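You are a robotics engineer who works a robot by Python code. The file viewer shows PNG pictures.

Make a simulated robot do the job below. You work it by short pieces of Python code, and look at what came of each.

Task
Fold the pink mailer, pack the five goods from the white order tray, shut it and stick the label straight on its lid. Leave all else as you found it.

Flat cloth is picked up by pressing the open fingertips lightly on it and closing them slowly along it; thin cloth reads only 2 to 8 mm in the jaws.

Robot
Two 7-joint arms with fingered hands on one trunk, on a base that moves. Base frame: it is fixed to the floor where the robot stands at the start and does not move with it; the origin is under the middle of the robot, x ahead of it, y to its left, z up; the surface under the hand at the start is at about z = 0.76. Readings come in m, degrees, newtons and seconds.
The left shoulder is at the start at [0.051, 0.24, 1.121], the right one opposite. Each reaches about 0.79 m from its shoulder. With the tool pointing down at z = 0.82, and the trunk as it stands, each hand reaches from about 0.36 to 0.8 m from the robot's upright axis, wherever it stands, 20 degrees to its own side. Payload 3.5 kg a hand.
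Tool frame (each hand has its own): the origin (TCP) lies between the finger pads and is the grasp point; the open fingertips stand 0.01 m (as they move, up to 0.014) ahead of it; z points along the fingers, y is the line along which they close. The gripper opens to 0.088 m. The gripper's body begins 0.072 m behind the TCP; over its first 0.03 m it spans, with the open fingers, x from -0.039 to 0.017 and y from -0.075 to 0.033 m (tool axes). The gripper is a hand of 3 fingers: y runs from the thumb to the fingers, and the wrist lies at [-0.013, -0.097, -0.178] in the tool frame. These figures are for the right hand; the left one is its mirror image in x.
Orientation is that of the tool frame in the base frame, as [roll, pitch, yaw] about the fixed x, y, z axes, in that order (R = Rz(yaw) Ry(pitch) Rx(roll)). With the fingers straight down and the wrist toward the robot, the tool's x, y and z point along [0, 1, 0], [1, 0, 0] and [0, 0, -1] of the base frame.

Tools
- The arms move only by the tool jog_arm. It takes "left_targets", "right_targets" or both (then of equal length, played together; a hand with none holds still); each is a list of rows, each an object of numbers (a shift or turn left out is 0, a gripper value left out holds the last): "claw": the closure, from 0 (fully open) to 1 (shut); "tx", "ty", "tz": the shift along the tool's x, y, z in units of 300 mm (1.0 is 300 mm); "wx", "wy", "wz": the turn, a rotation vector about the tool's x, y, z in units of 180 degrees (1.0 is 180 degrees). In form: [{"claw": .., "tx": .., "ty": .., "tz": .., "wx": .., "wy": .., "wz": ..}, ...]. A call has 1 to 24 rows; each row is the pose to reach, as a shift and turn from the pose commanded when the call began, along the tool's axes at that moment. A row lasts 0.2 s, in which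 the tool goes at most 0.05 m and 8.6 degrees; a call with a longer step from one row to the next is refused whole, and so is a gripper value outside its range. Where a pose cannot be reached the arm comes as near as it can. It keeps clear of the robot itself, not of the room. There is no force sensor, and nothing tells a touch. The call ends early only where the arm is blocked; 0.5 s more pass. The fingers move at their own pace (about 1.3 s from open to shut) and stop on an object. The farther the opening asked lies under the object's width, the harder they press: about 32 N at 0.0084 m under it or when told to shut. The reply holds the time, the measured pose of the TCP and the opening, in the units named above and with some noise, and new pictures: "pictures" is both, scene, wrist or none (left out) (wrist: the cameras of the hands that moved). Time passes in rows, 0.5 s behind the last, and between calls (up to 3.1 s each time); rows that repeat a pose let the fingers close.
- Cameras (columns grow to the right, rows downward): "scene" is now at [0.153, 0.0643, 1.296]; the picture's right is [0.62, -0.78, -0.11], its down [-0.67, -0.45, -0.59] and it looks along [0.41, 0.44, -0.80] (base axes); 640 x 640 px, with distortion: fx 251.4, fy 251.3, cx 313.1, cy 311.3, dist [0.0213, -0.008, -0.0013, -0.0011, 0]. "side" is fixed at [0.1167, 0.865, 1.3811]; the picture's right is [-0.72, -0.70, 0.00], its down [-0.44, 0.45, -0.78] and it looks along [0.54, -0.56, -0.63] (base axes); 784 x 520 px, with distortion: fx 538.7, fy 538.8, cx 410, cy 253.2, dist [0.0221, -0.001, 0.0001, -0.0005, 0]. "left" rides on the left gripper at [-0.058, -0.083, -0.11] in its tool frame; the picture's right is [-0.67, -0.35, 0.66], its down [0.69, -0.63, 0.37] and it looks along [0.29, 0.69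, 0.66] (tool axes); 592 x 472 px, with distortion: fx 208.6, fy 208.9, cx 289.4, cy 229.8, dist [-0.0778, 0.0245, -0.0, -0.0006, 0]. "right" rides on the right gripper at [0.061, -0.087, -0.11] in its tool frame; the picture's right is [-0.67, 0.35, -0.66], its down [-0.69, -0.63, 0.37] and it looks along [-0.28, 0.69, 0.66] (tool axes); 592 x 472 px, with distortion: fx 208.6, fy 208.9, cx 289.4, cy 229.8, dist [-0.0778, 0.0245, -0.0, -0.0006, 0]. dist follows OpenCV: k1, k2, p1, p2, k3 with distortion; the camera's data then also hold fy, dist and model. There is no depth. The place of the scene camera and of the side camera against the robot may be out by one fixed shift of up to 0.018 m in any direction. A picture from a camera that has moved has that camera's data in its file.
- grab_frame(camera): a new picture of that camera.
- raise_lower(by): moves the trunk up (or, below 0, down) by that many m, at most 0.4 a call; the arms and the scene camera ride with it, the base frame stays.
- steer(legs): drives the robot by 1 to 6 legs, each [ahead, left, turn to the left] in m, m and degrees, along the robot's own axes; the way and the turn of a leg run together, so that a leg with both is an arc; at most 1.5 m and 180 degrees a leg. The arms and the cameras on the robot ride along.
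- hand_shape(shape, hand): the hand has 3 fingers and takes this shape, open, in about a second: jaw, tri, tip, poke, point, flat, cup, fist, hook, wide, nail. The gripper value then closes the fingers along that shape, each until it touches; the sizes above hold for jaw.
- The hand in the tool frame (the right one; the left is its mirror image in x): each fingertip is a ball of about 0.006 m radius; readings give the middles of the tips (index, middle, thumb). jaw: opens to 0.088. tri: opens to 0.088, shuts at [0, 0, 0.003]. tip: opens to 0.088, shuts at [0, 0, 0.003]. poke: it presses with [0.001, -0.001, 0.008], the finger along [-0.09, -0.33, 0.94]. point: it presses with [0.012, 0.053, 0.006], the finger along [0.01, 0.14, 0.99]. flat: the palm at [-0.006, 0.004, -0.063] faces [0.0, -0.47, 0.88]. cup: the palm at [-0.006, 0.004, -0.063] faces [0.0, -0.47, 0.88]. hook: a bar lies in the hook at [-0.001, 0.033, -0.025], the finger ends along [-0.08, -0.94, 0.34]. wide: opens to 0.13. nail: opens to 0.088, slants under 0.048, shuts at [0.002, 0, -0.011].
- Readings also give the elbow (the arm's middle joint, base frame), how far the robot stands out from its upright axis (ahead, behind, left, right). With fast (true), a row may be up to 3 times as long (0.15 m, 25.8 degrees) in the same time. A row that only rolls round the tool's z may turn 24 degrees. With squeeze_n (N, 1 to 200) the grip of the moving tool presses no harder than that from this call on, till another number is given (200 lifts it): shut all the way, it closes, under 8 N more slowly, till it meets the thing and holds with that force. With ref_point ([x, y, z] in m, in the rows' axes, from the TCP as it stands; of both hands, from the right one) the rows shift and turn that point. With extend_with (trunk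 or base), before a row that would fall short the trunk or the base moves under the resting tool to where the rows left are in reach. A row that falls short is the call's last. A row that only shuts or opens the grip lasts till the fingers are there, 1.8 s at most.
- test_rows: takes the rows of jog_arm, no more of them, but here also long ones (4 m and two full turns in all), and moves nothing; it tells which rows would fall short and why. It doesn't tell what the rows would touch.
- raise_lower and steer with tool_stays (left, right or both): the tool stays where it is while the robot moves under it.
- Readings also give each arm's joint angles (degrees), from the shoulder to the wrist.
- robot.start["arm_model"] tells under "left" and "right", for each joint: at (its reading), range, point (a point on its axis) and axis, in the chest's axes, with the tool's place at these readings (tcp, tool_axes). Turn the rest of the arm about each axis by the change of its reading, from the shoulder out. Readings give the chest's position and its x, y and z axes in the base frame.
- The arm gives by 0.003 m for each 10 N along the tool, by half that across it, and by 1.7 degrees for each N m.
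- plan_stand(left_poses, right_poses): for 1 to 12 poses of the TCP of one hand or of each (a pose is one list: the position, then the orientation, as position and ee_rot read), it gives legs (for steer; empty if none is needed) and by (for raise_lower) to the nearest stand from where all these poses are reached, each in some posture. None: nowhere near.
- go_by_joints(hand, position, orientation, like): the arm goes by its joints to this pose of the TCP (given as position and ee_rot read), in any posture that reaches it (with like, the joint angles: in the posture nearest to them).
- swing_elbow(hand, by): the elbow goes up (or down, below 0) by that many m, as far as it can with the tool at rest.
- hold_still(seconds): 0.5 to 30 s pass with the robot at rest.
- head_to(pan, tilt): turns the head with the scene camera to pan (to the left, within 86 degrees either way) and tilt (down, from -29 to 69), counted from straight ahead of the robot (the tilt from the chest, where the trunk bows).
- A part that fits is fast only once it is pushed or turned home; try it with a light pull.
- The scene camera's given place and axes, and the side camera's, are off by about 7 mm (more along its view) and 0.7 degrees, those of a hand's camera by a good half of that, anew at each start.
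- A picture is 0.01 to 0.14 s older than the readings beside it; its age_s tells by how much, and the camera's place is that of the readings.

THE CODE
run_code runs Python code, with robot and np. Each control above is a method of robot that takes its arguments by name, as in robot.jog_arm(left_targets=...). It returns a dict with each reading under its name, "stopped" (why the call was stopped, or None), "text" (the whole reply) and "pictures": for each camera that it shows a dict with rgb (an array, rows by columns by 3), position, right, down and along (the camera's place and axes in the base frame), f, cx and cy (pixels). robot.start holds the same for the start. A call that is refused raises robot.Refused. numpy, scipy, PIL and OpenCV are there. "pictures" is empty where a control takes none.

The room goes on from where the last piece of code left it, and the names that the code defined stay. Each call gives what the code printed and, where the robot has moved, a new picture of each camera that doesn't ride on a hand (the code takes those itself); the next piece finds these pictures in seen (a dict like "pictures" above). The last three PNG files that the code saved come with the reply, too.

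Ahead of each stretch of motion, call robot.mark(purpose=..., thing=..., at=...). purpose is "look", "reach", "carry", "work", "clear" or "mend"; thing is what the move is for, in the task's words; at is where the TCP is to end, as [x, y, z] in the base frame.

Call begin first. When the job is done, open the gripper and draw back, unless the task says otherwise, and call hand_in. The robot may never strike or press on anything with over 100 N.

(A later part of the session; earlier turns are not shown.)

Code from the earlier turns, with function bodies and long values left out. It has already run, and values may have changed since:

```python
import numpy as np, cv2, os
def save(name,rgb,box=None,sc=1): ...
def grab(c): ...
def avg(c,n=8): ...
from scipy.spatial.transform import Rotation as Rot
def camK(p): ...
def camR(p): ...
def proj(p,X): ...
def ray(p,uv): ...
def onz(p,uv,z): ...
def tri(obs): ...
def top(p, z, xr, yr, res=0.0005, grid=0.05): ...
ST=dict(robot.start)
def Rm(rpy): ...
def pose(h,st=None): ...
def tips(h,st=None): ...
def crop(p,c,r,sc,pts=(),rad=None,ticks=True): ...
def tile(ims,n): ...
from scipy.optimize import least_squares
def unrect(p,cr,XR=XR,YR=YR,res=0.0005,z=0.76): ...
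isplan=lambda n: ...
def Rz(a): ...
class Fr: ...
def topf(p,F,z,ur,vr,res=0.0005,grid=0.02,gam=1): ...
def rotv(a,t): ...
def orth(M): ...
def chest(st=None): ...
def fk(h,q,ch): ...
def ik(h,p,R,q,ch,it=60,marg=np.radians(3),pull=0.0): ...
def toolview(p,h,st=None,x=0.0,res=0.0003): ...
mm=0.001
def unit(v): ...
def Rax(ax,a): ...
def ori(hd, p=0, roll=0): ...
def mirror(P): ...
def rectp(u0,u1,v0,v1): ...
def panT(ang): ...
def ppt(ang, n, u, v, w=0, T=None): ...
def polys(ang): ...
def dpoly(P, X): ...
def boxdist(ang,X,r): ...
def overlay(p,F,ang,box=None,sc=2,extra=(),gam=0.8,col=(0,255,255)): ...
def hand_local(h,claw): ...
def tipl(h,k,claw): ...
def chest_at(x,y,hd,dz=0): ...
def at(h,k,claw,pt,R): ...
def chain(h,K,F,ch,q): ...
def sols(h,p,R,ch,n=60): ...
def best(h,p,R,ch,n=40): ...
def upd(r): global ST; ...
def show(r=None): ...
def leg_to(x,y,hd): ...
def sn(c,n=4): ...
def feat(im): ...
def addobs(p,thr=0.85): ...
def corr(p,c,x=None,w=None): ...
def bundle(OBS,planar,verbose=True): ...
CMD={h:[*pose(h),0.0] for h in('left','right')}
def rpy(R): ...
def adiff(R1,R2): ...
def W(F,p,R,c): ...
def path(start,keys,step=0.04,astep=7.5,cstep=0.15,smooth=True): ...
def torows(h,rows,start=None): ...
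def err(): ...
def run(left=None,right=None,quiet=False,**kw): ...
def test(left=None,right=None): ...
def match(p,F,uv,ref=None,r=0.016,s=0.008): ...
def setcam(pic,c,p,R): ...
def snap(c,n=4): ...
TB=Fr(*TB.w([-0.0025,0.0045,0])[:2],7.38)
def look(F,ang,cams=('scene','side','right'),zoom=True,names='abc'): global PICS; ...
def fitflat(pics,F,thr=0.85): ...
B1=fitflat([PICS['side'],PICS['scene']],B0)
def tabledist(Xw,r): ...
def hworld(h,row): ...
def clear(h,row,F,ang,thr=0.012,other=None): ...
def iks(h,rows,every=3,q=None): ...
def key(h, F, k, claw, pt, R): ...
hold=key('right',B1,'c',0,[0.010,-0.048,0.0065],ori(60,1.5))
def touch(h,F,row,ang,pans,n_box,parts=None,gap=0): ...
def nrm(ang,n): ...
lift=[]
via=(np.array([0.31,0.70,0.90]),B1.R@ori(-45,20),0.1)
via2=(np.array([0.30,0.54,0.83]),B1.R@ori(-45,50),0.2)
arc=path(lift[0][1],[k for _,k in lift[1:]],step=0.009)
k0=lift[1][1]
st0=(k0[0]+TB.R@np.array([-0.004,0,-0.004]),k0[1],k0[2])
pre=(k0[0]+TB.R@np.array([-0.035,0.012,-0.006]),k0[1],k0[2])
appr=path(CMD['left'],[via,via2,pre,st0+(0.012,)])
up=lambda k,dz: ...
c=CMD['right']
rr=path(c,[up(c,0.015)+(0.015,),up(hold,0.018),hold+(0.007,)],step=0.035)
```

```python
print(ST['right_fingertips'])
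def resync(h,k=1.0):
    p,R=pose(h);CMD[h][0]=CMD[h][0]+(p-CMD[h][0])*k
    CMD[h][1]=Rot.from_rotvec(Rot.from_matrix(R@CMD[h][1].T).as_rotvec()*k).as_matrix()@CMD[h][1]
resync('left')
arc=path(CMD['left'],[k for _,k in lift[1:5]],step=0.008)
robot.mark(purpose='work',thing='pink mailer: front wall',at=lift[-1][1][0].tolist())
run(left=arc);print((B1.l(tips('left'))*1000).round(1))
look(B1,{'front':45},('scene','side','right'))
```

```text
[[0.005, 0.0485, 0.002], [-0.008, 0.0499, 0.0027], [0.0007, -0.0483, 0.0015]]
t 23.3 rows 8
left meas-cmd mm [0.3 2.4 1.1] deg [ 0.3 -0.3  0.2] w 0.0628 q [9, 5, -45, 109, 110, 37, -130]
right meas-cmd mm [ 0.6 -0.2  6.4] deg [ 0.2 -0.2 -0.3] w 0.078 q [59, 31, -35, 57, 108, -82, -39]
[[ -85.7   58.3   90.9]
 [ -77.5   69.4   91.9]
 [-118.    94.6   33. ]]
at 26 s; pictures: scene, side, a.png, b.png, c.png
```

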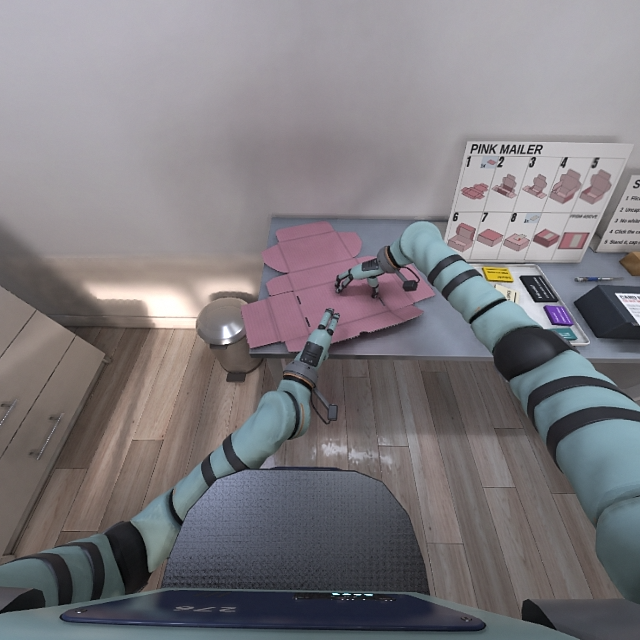

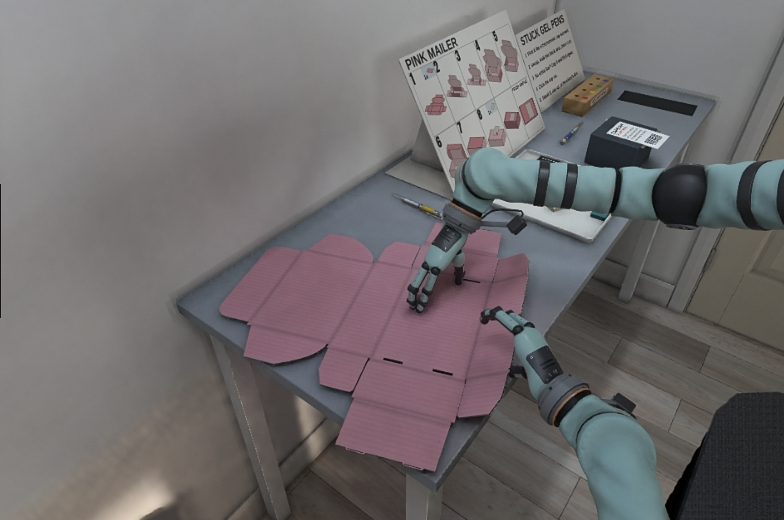

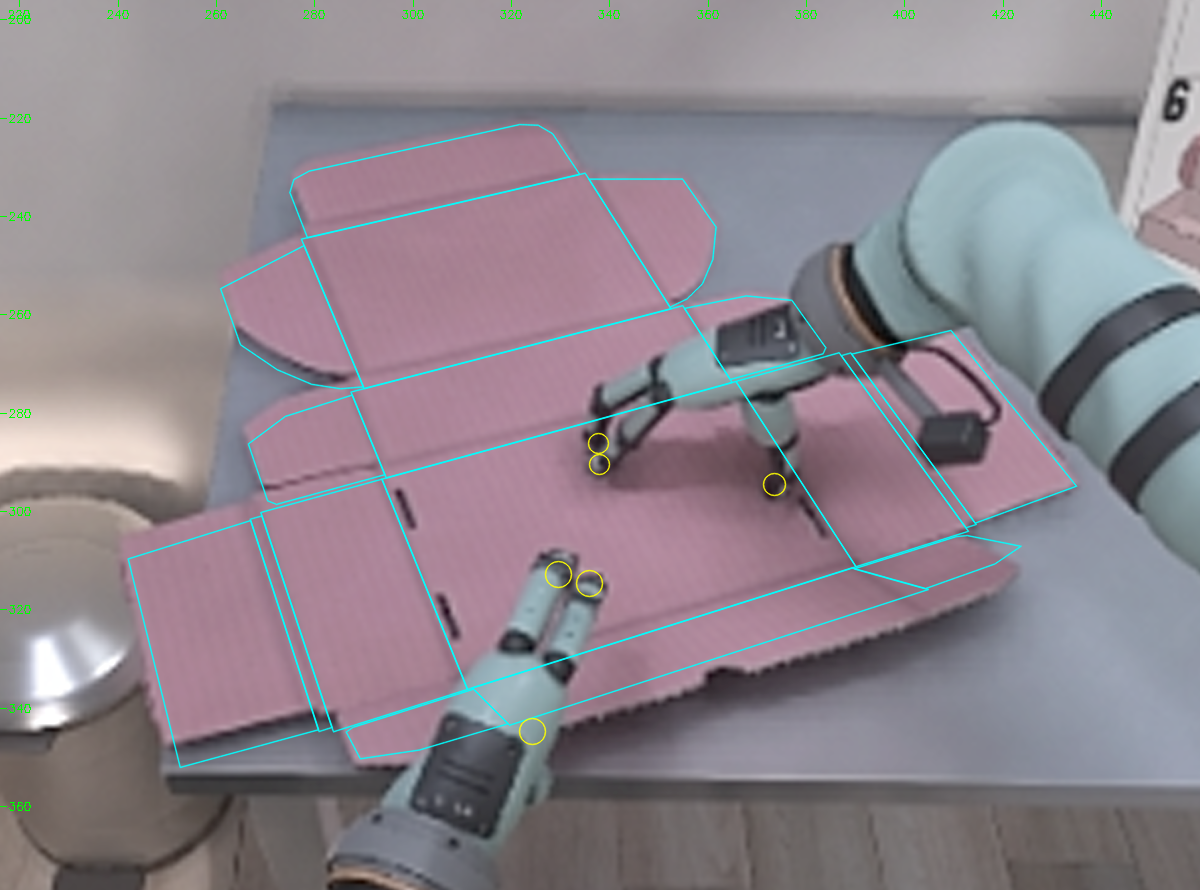

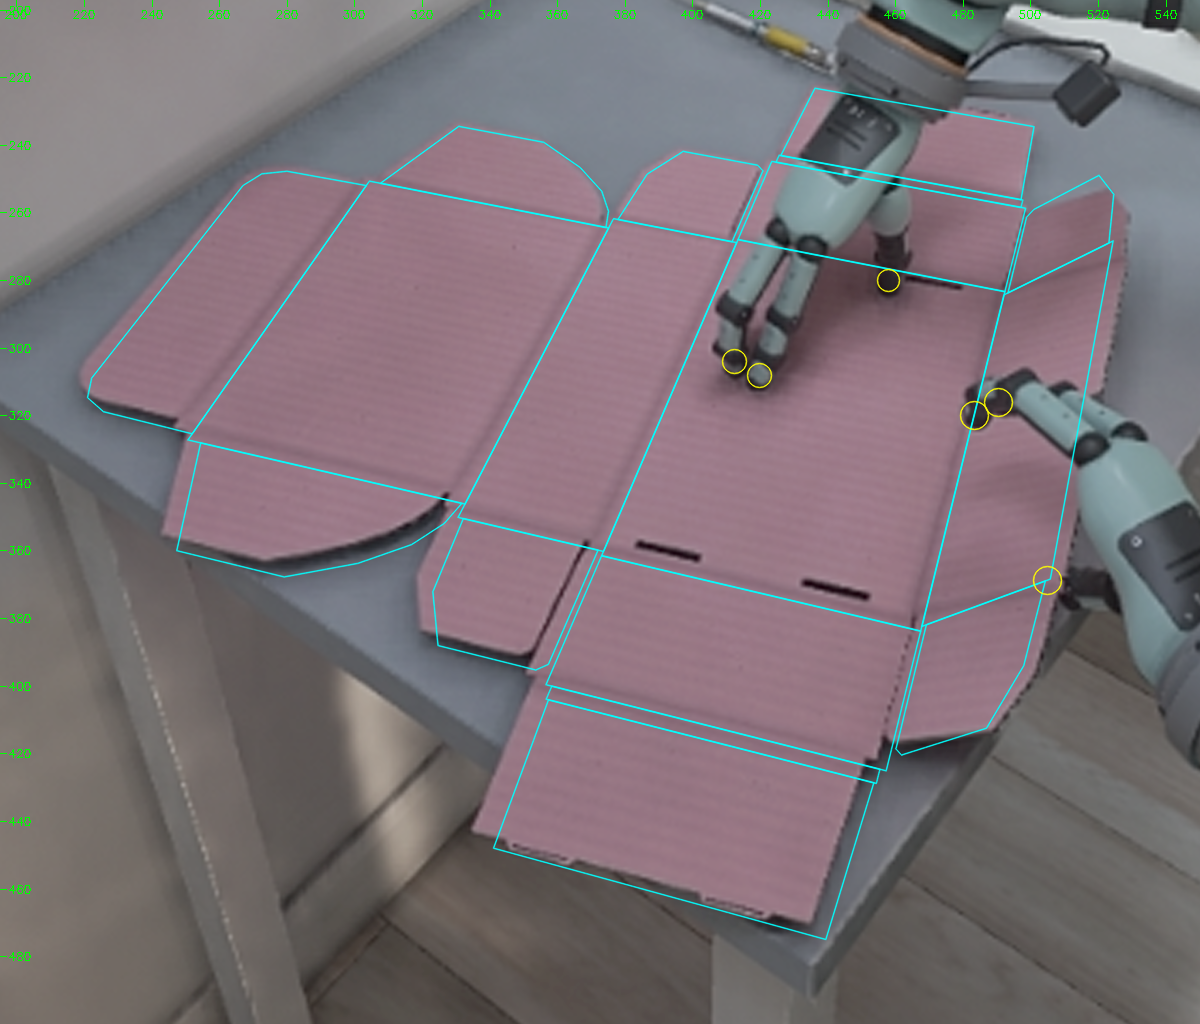

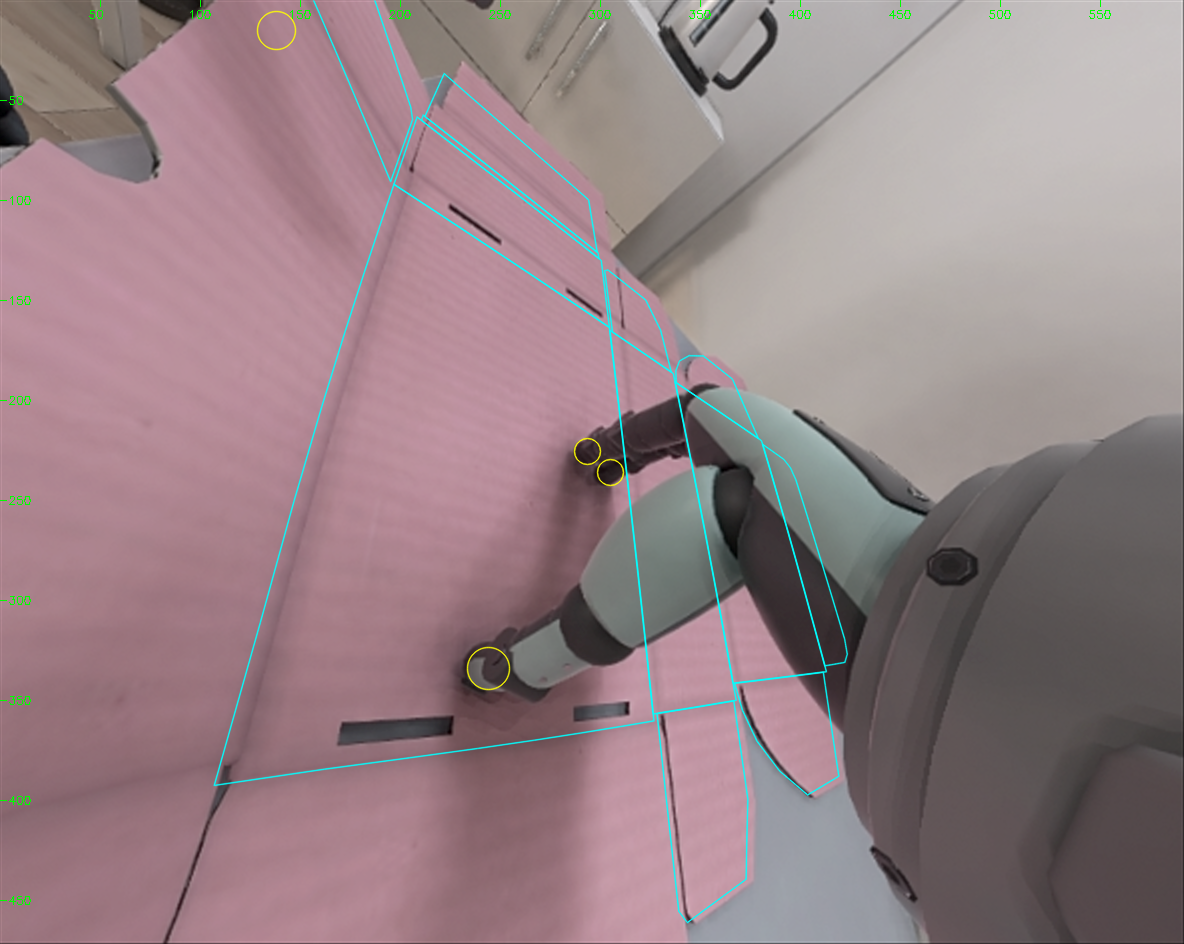

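```python
print(ST['chest position'],ST['trunk travel left (down, up)'])
r=upd(robot.hold_still(seconds=0.5));err();print(ST['chest position'],ST['left_fingertips'],ST['right_fingertips'])
print((B1.l(tips('left'))*1000).round(1),(B1.l(tips('right'))*1000).round(1))
PS={c:sn(c) for c in('side','scene','left','right')}
ex=[(t,0.006) for h in('left','right') for t in tips(h)]
save('a.png',overlay(PS['side'],B1,None,(320,230,560,480),5,ex))
save('b.png',overlay(PS['left'],B1,None,None,2,ex))
save('c.png',overlay(PS['scene'],B1,None,(230,250,440,370),6,ex))
```

```text
[-0.0607, 0.4125, 1.121] [-0.2, 0.255]
left meas-cmd mm [0.7 2.2 0.8] deg [ 0.3 -0.3  0.3] w 0.0621 q [9, 5, -45, 109, 110, 37, -130]
right meas-cmd mm [1.1 0.6 4.8] deg [ 0.2 -0.2 -0.2] w 0.0789 q [59, 31, -35, 57, 108, -82, -39]
[-0.0603, 0.4126, 1.121] [[-0.005, 0.0371, 0.0043], [0.0088, 0.037, 0.0027], [-0.0006, -0.0381, 0.003]] [[0.005, 0.0485, 0.002], [-0.0086, 0.0495, 0.0032], [-0.0003, -0.0472, 0.0014]]
[[ -85.4   57.9   90.6]
 [ -77.2   69.1   91.6]
 [-117.4   92.9   32.1]] [[ 30.6  -2.8  12.5]
 [ 42.9  -8.8  11.4]
 [-12.9 -88.2  10.3]]
at 29 s; pictures: scene, side, a.png, b.png, c.png
```

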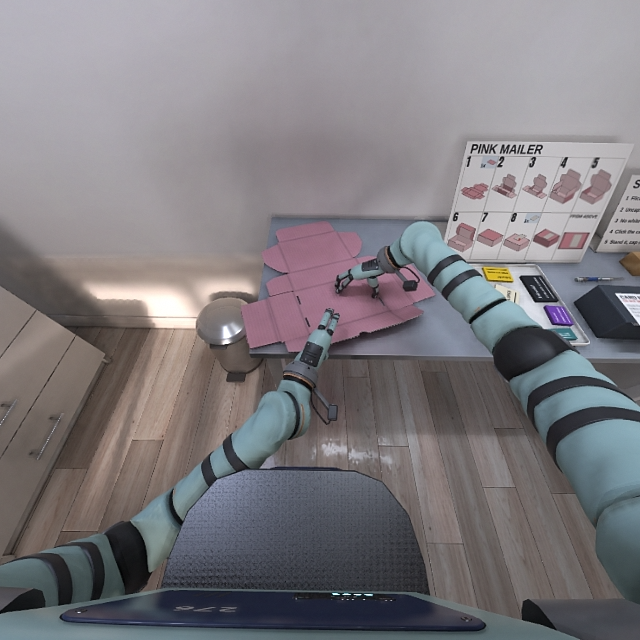

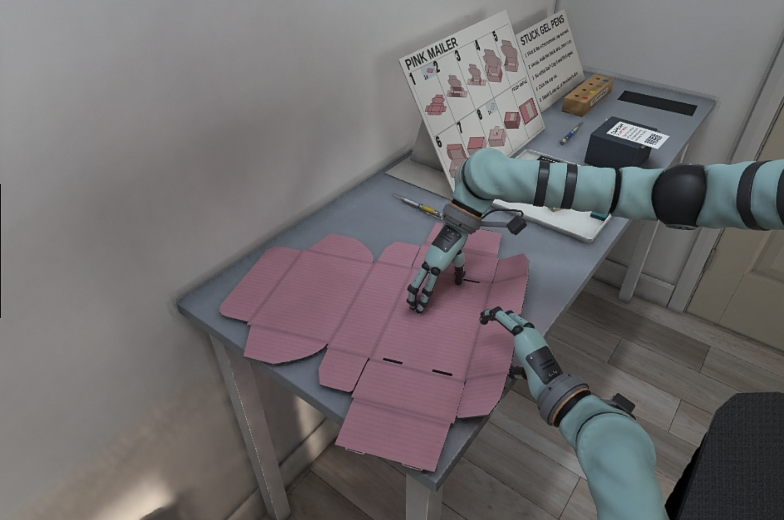

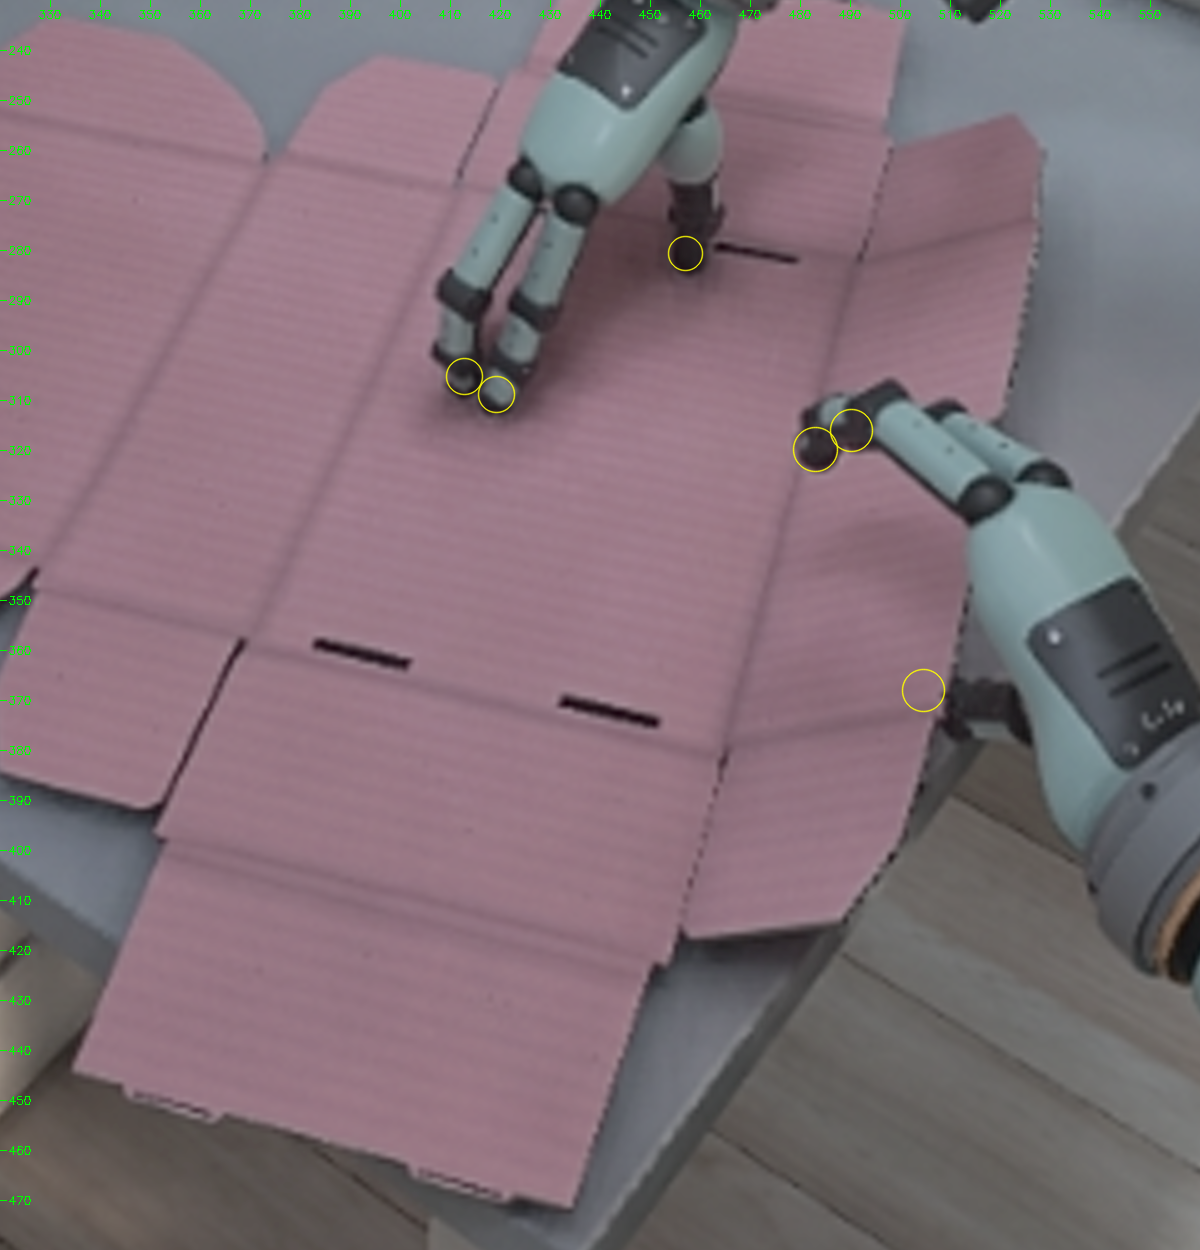

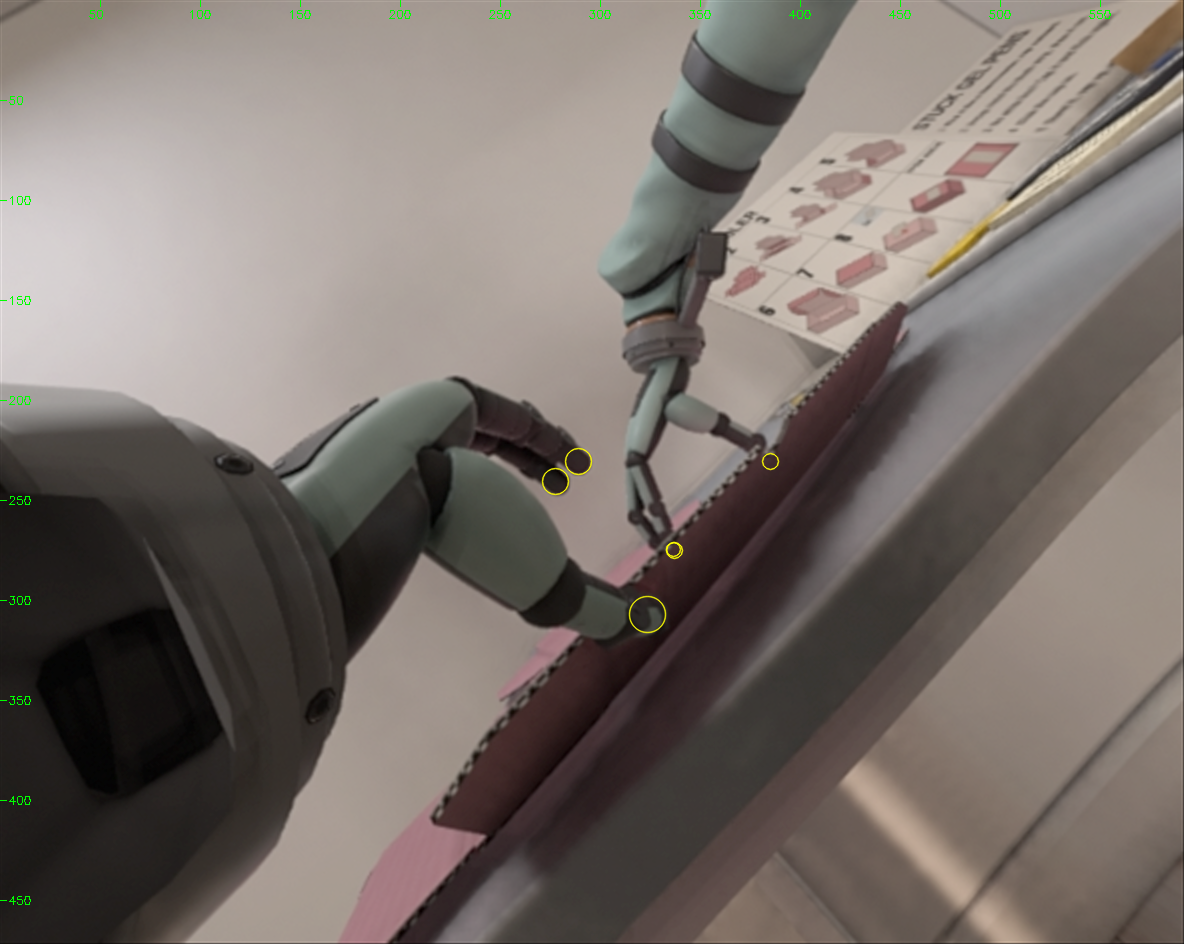

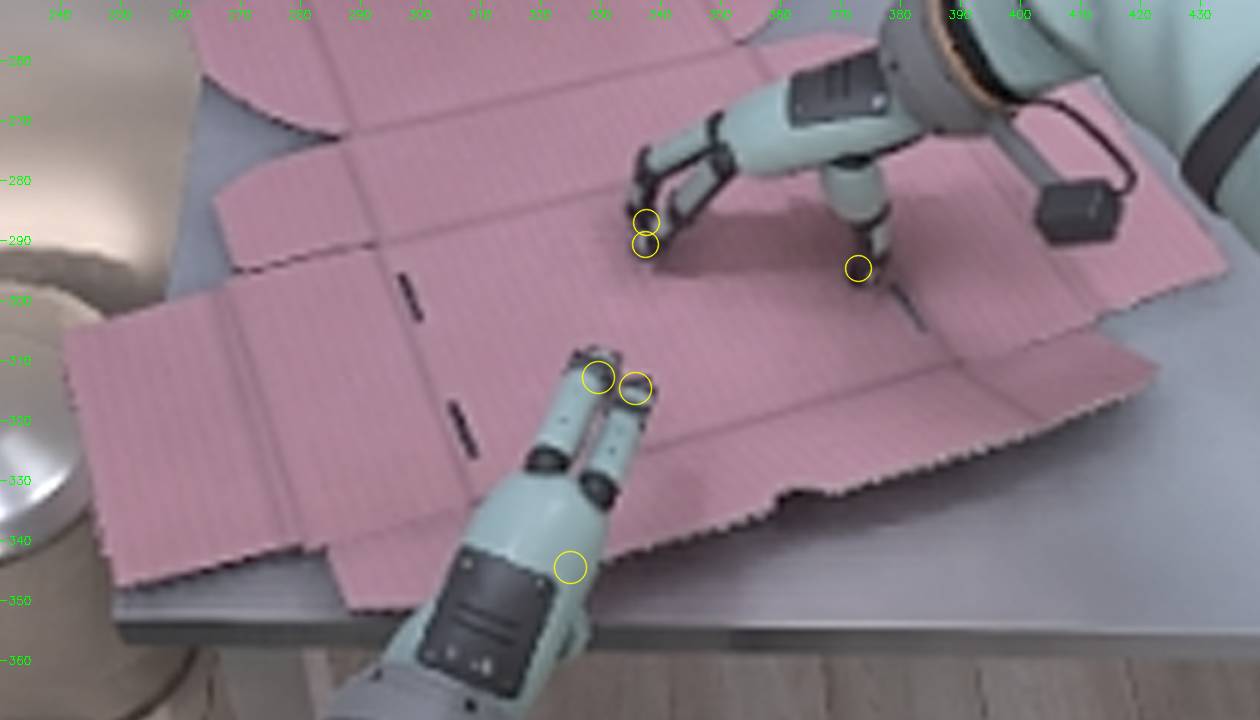

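```python
lift2=[]
for th,r_,v_,hd,p_,cl in[(55,57,87,-42,48,.3),(70,56,76,-41,40,.35),(85,55,66,-40,33,.4),(100,55,58,-40,27,.45),(112,55,55,-40,24,.45)]:
    a={'front':th};k=key('left',B1,'t',cl,ppt(a,'front',-70.5-r_,v_,-7),ori(hd,p_))
    k2=touch('left',B1,k,a,['front','eFL'],nrm(a,'front'),['thb']);lift2.append(k2)
    print(th,((k2[0]-k[0])*1000).round(0),clear('left',k2,B1,a,0.03,other=hold))
arc=path(CMD['left'],lift2,step=0.008);arc=[tuple(CMD['left'])]+arc
hold2=up(CMD['right'],-0.003)
test(left=arc,right=[hold2])
run(left=arc,right=[hold2]);print((B1.l(tips('left'))*1000).round(1),(B1.l(tips('right'))*1000).round(1))
look(B1,{'front':112},('scene','side','right'))
```

```text
55 [-2. -1. -2.] thb/front -0, thb/eFL 8
70 [-1. -0. -0.] thb/front -0, thb/eFL 18
85 [0. 0. 0.] thb/front -0, thb/eFL 29
100 [ 0.  0. -0.] idx/front 26, thb/front -0, idx/other 24, mid/other 27
112 [ 0.  0. -0.] idx/front 25, thb/front -0, idx/other 13, mid/other 17
every row is in reach
left fingertips at the last pose, as now bent (base frame): [[0.484, 0.398, 0.841], [0.486, 0.412, 0.842], [0.418, 0.418, 0.813]]
right fingertips at the last pose, as now bent (base frame): [[0.525, 0.405, 0.765], [0.539, 0.405, 0.764], [0.526, 0.309, 0.764]]
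t 34.2 rows 12
left meas-cmd mm [0.3 1.4 1.6] deg [ 0.2 -0.1  0.2] w 0.0551 q [46, 13, -50, 101, 147, 81, -151]
right meas-cmd mm [ 1.2 -0.5  5.1] deg [-0.2 -0.1 -0. ] w 0.0777 q [60, 31, -35, 57, 107, -82, -40]
[[-15.3  16.7  79. ]
 [ -6.3  27.1  79.6]
 [-62.1  61.1  51.9]] [[ 30.1  -3.8   9.5]
 [ 42.3  -9.7   8.3]
 [-12.1 -88.3   8.8]]
at 37 s; pictures: scene, side, a.png, b.png, c.png
```

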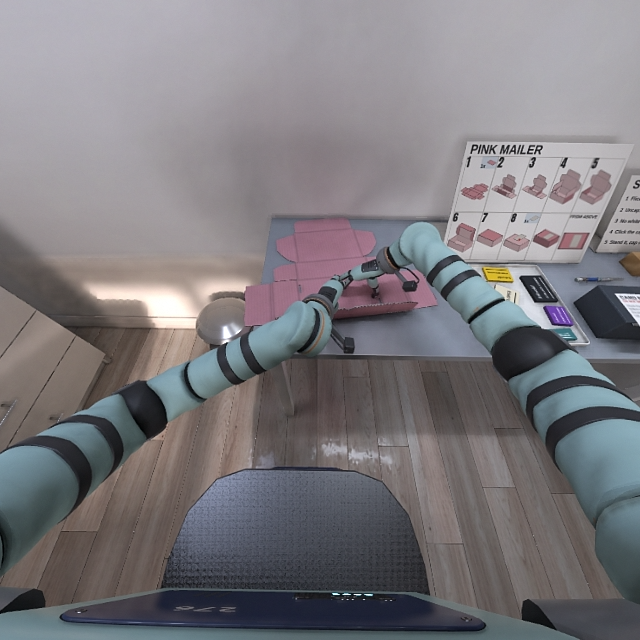

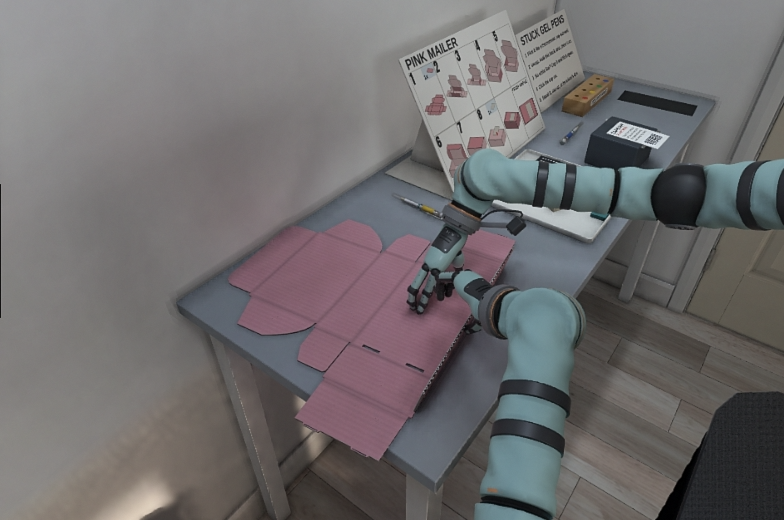

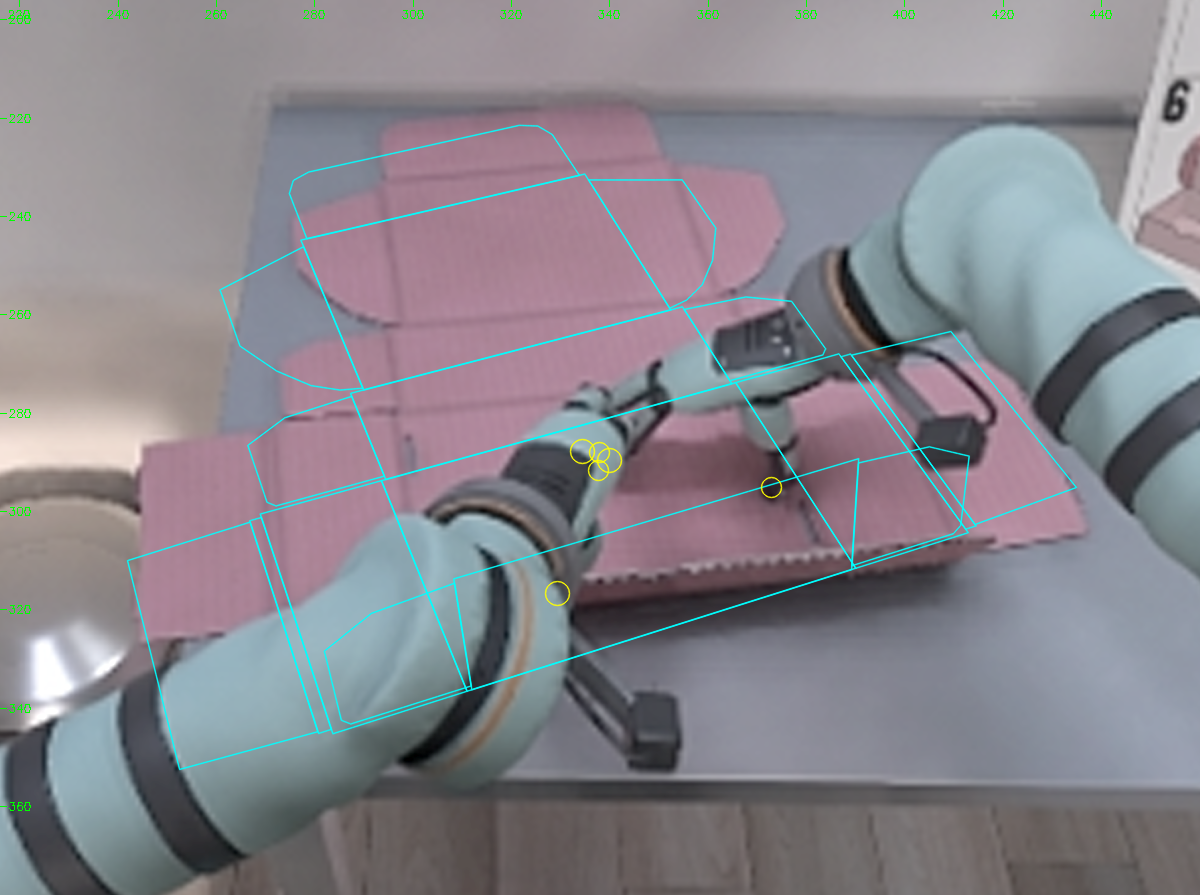

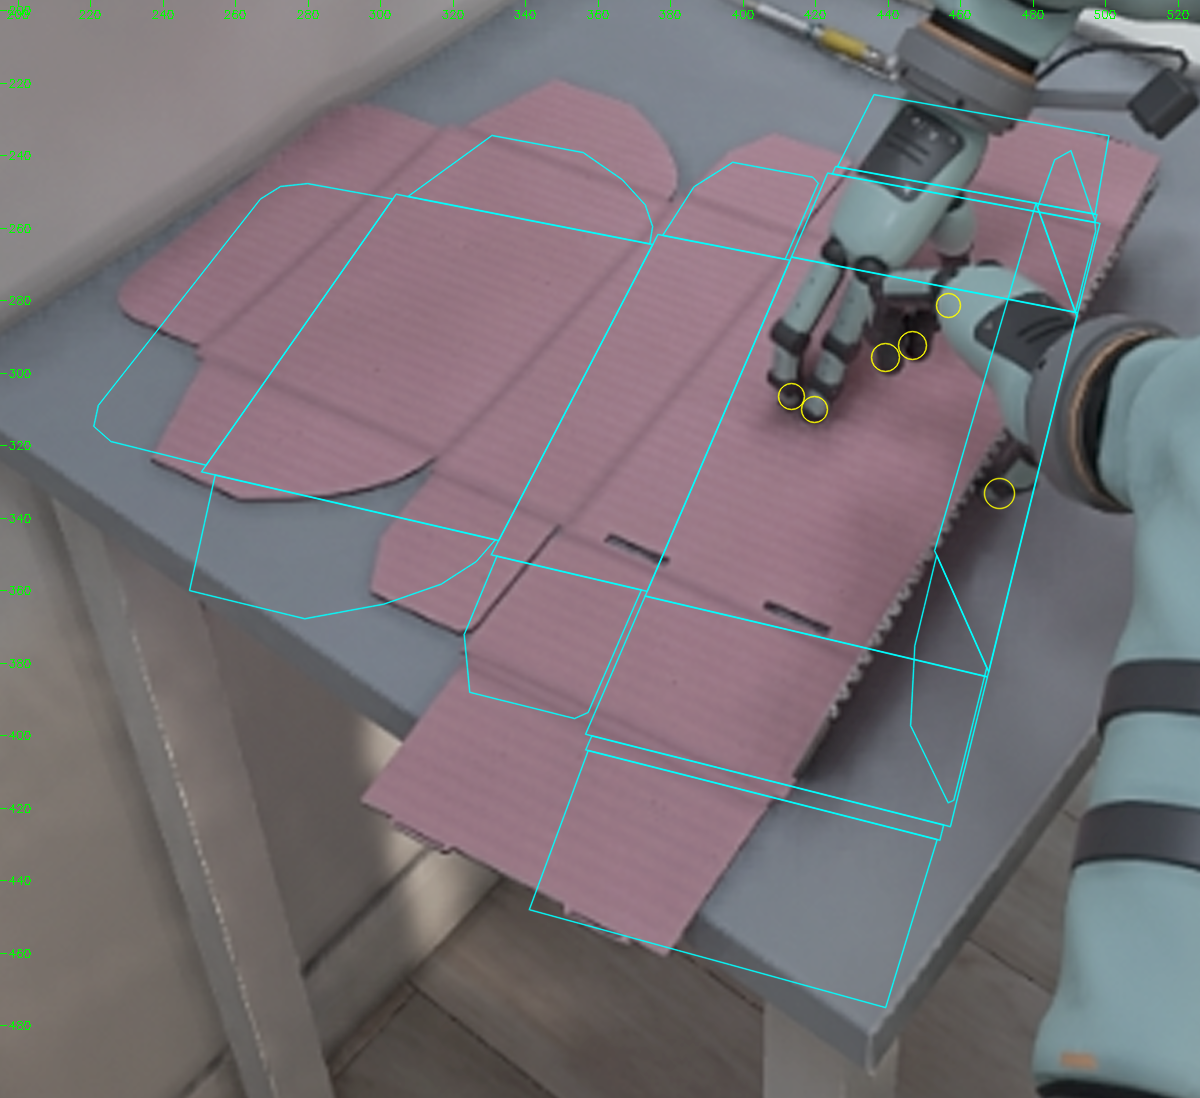

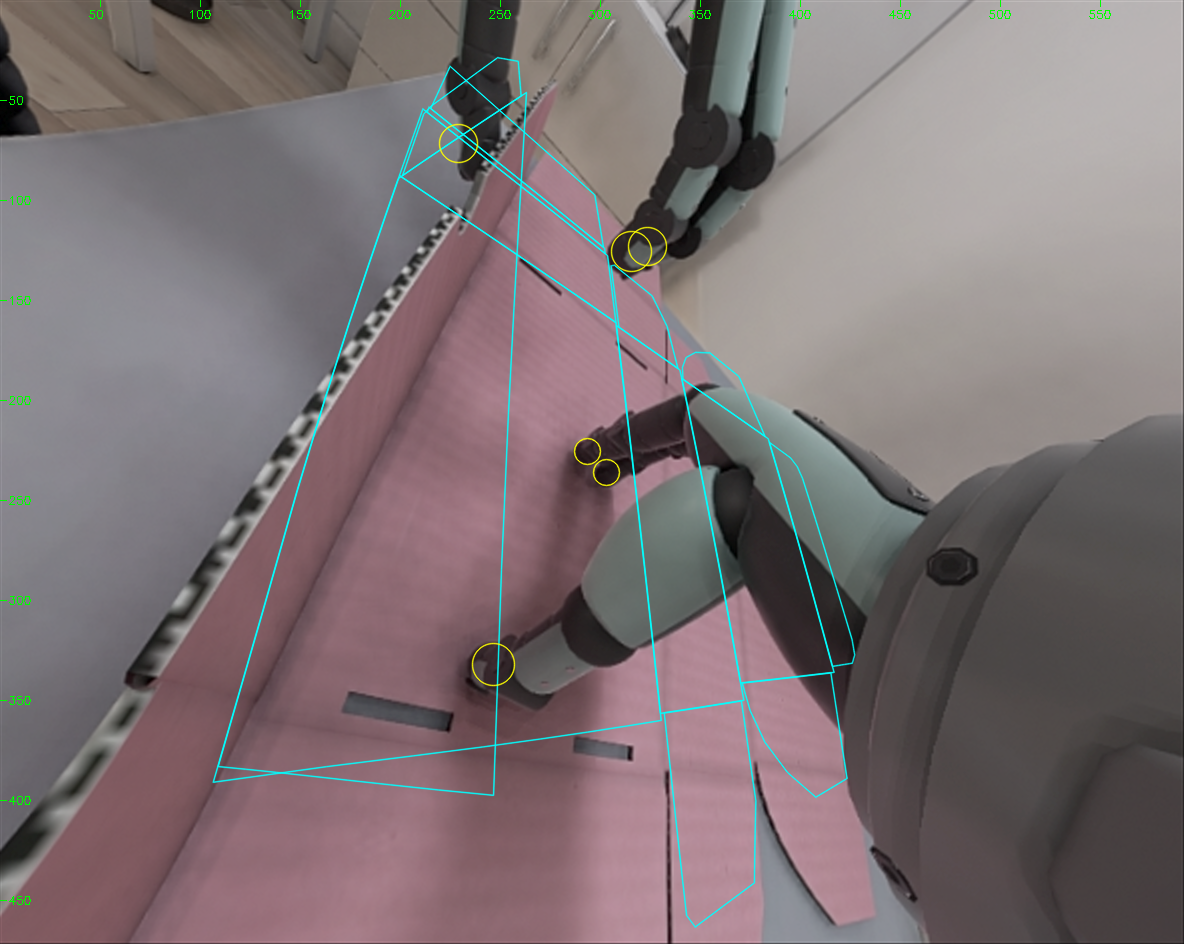

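```python
def fitbox(obs,F,ang,free=(),pose_free=True,verbose=True):
    """obs: (pic,uv,panel,(u,v[,w]))"""
    free=list(free)
    def unpack(x):
        a=dict(ang);a.update(zip(free,x[3:]));return (Fr(x[0]*mm,x[1]*mm,x[2]) if pose_free else F),a
    x0=np.array([F.o[0]/mm,F.o[1]/mm,F.a]+[ang.get(n,0) for n in free],float)
    def f(x):
        G,a=unpack(x);T=panT(a)
        return np.r_[np.concatenate([proj(p,G.w(ppt(a,n,q[0],q[1],q[2] if len(q)>2 else 0,T)))-np.array(uv) for p,uv,n,q in obs]),(x-x0)*0.005]
    so=least_squares(f,x0,loss='soft_l1');G,a=unpack(so.x)
    if verbose: print('pose',(TB.l(G.o)*1000).round(1)[:2],round(G.a-TB.a,2),{n:round(a[n],1) for n in free},'res',np.abs(so.fun[:2*len(obs)]).reshape(-1,2).max(1).round(1).tolist())
    return G,a
def pxl(p,F,ang): # crop origin and scale used by look()
    uv=proj(p,F.w(np.concatenate(list(polys(ang).values()))));lo=np.floor(uv.min(0))-25;hi=np.ceil(uv.max(0))+25
    sc=min(8,1200/(hi-lo).max());return lambda x,y:lo+np.array([x,y])/sc
s_=PICS['side'];g=pxl(s_,B1,{'front':112});r_=PICS['right']
obs=[(s_,g(637,548),'floor',(37.5,104,1)),(s_,g(797,616),'floor',(-37.5,104,1)),(s_,g(362,799),'iL',(64,252,1)),(s_,g(667,953),'iL',(-64,252,1)),(s_,g(558,80),'wR',(248,-158.5,1)),(s_,g(152,460),'wL',(248,158.5,1)),
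 (r_,(397/2,711/2),'floor',(-37.5,-104,1)),(r_,(602/2,748/2),'floor',(37.5,-104,1)),(r_,(135/2,678/2),'front',(-138.5,-107))]
B2,A2=fitbox(obs,B1,{'front':70},['front'])
for n,(u,v) in dict(tuck=(339,-80),tuckL=(339,80),flap=(64,-252)).items(): print(n,(TB.l(B2.w([u*mm,v*mm,0]))*1000).round(1))
print((B2.l(tips('left'))*1000).round(1),(B2.l(tips('right'))*1000).round(1))
look(B2,A2,('left','side','right'))
```

```text
pose [ 173.3 -221.3] -351.65 {'front': np.float64(289.2)} res [0.6, 0.9, 0.5, 0.7, 0.4, 1.1, 0.5, 1.3, 1.1]
tuck [ 520.3 -251.2    0. ]
tuckL [497.1 -92.9   0. ]
flap [ 273.2 -461.3    0. ]
[[-41.5  13.4  79. ]
 [-35.   25.4  79.6]
 [-96.7  46.9  51.9]] [[  7.1   2.9   9.5]
 [ 20.4  -0.2   8.3]
 [-16.2 -88.6   8.8]]
at 41 s; pictures: a.png, b.png, c.png
```

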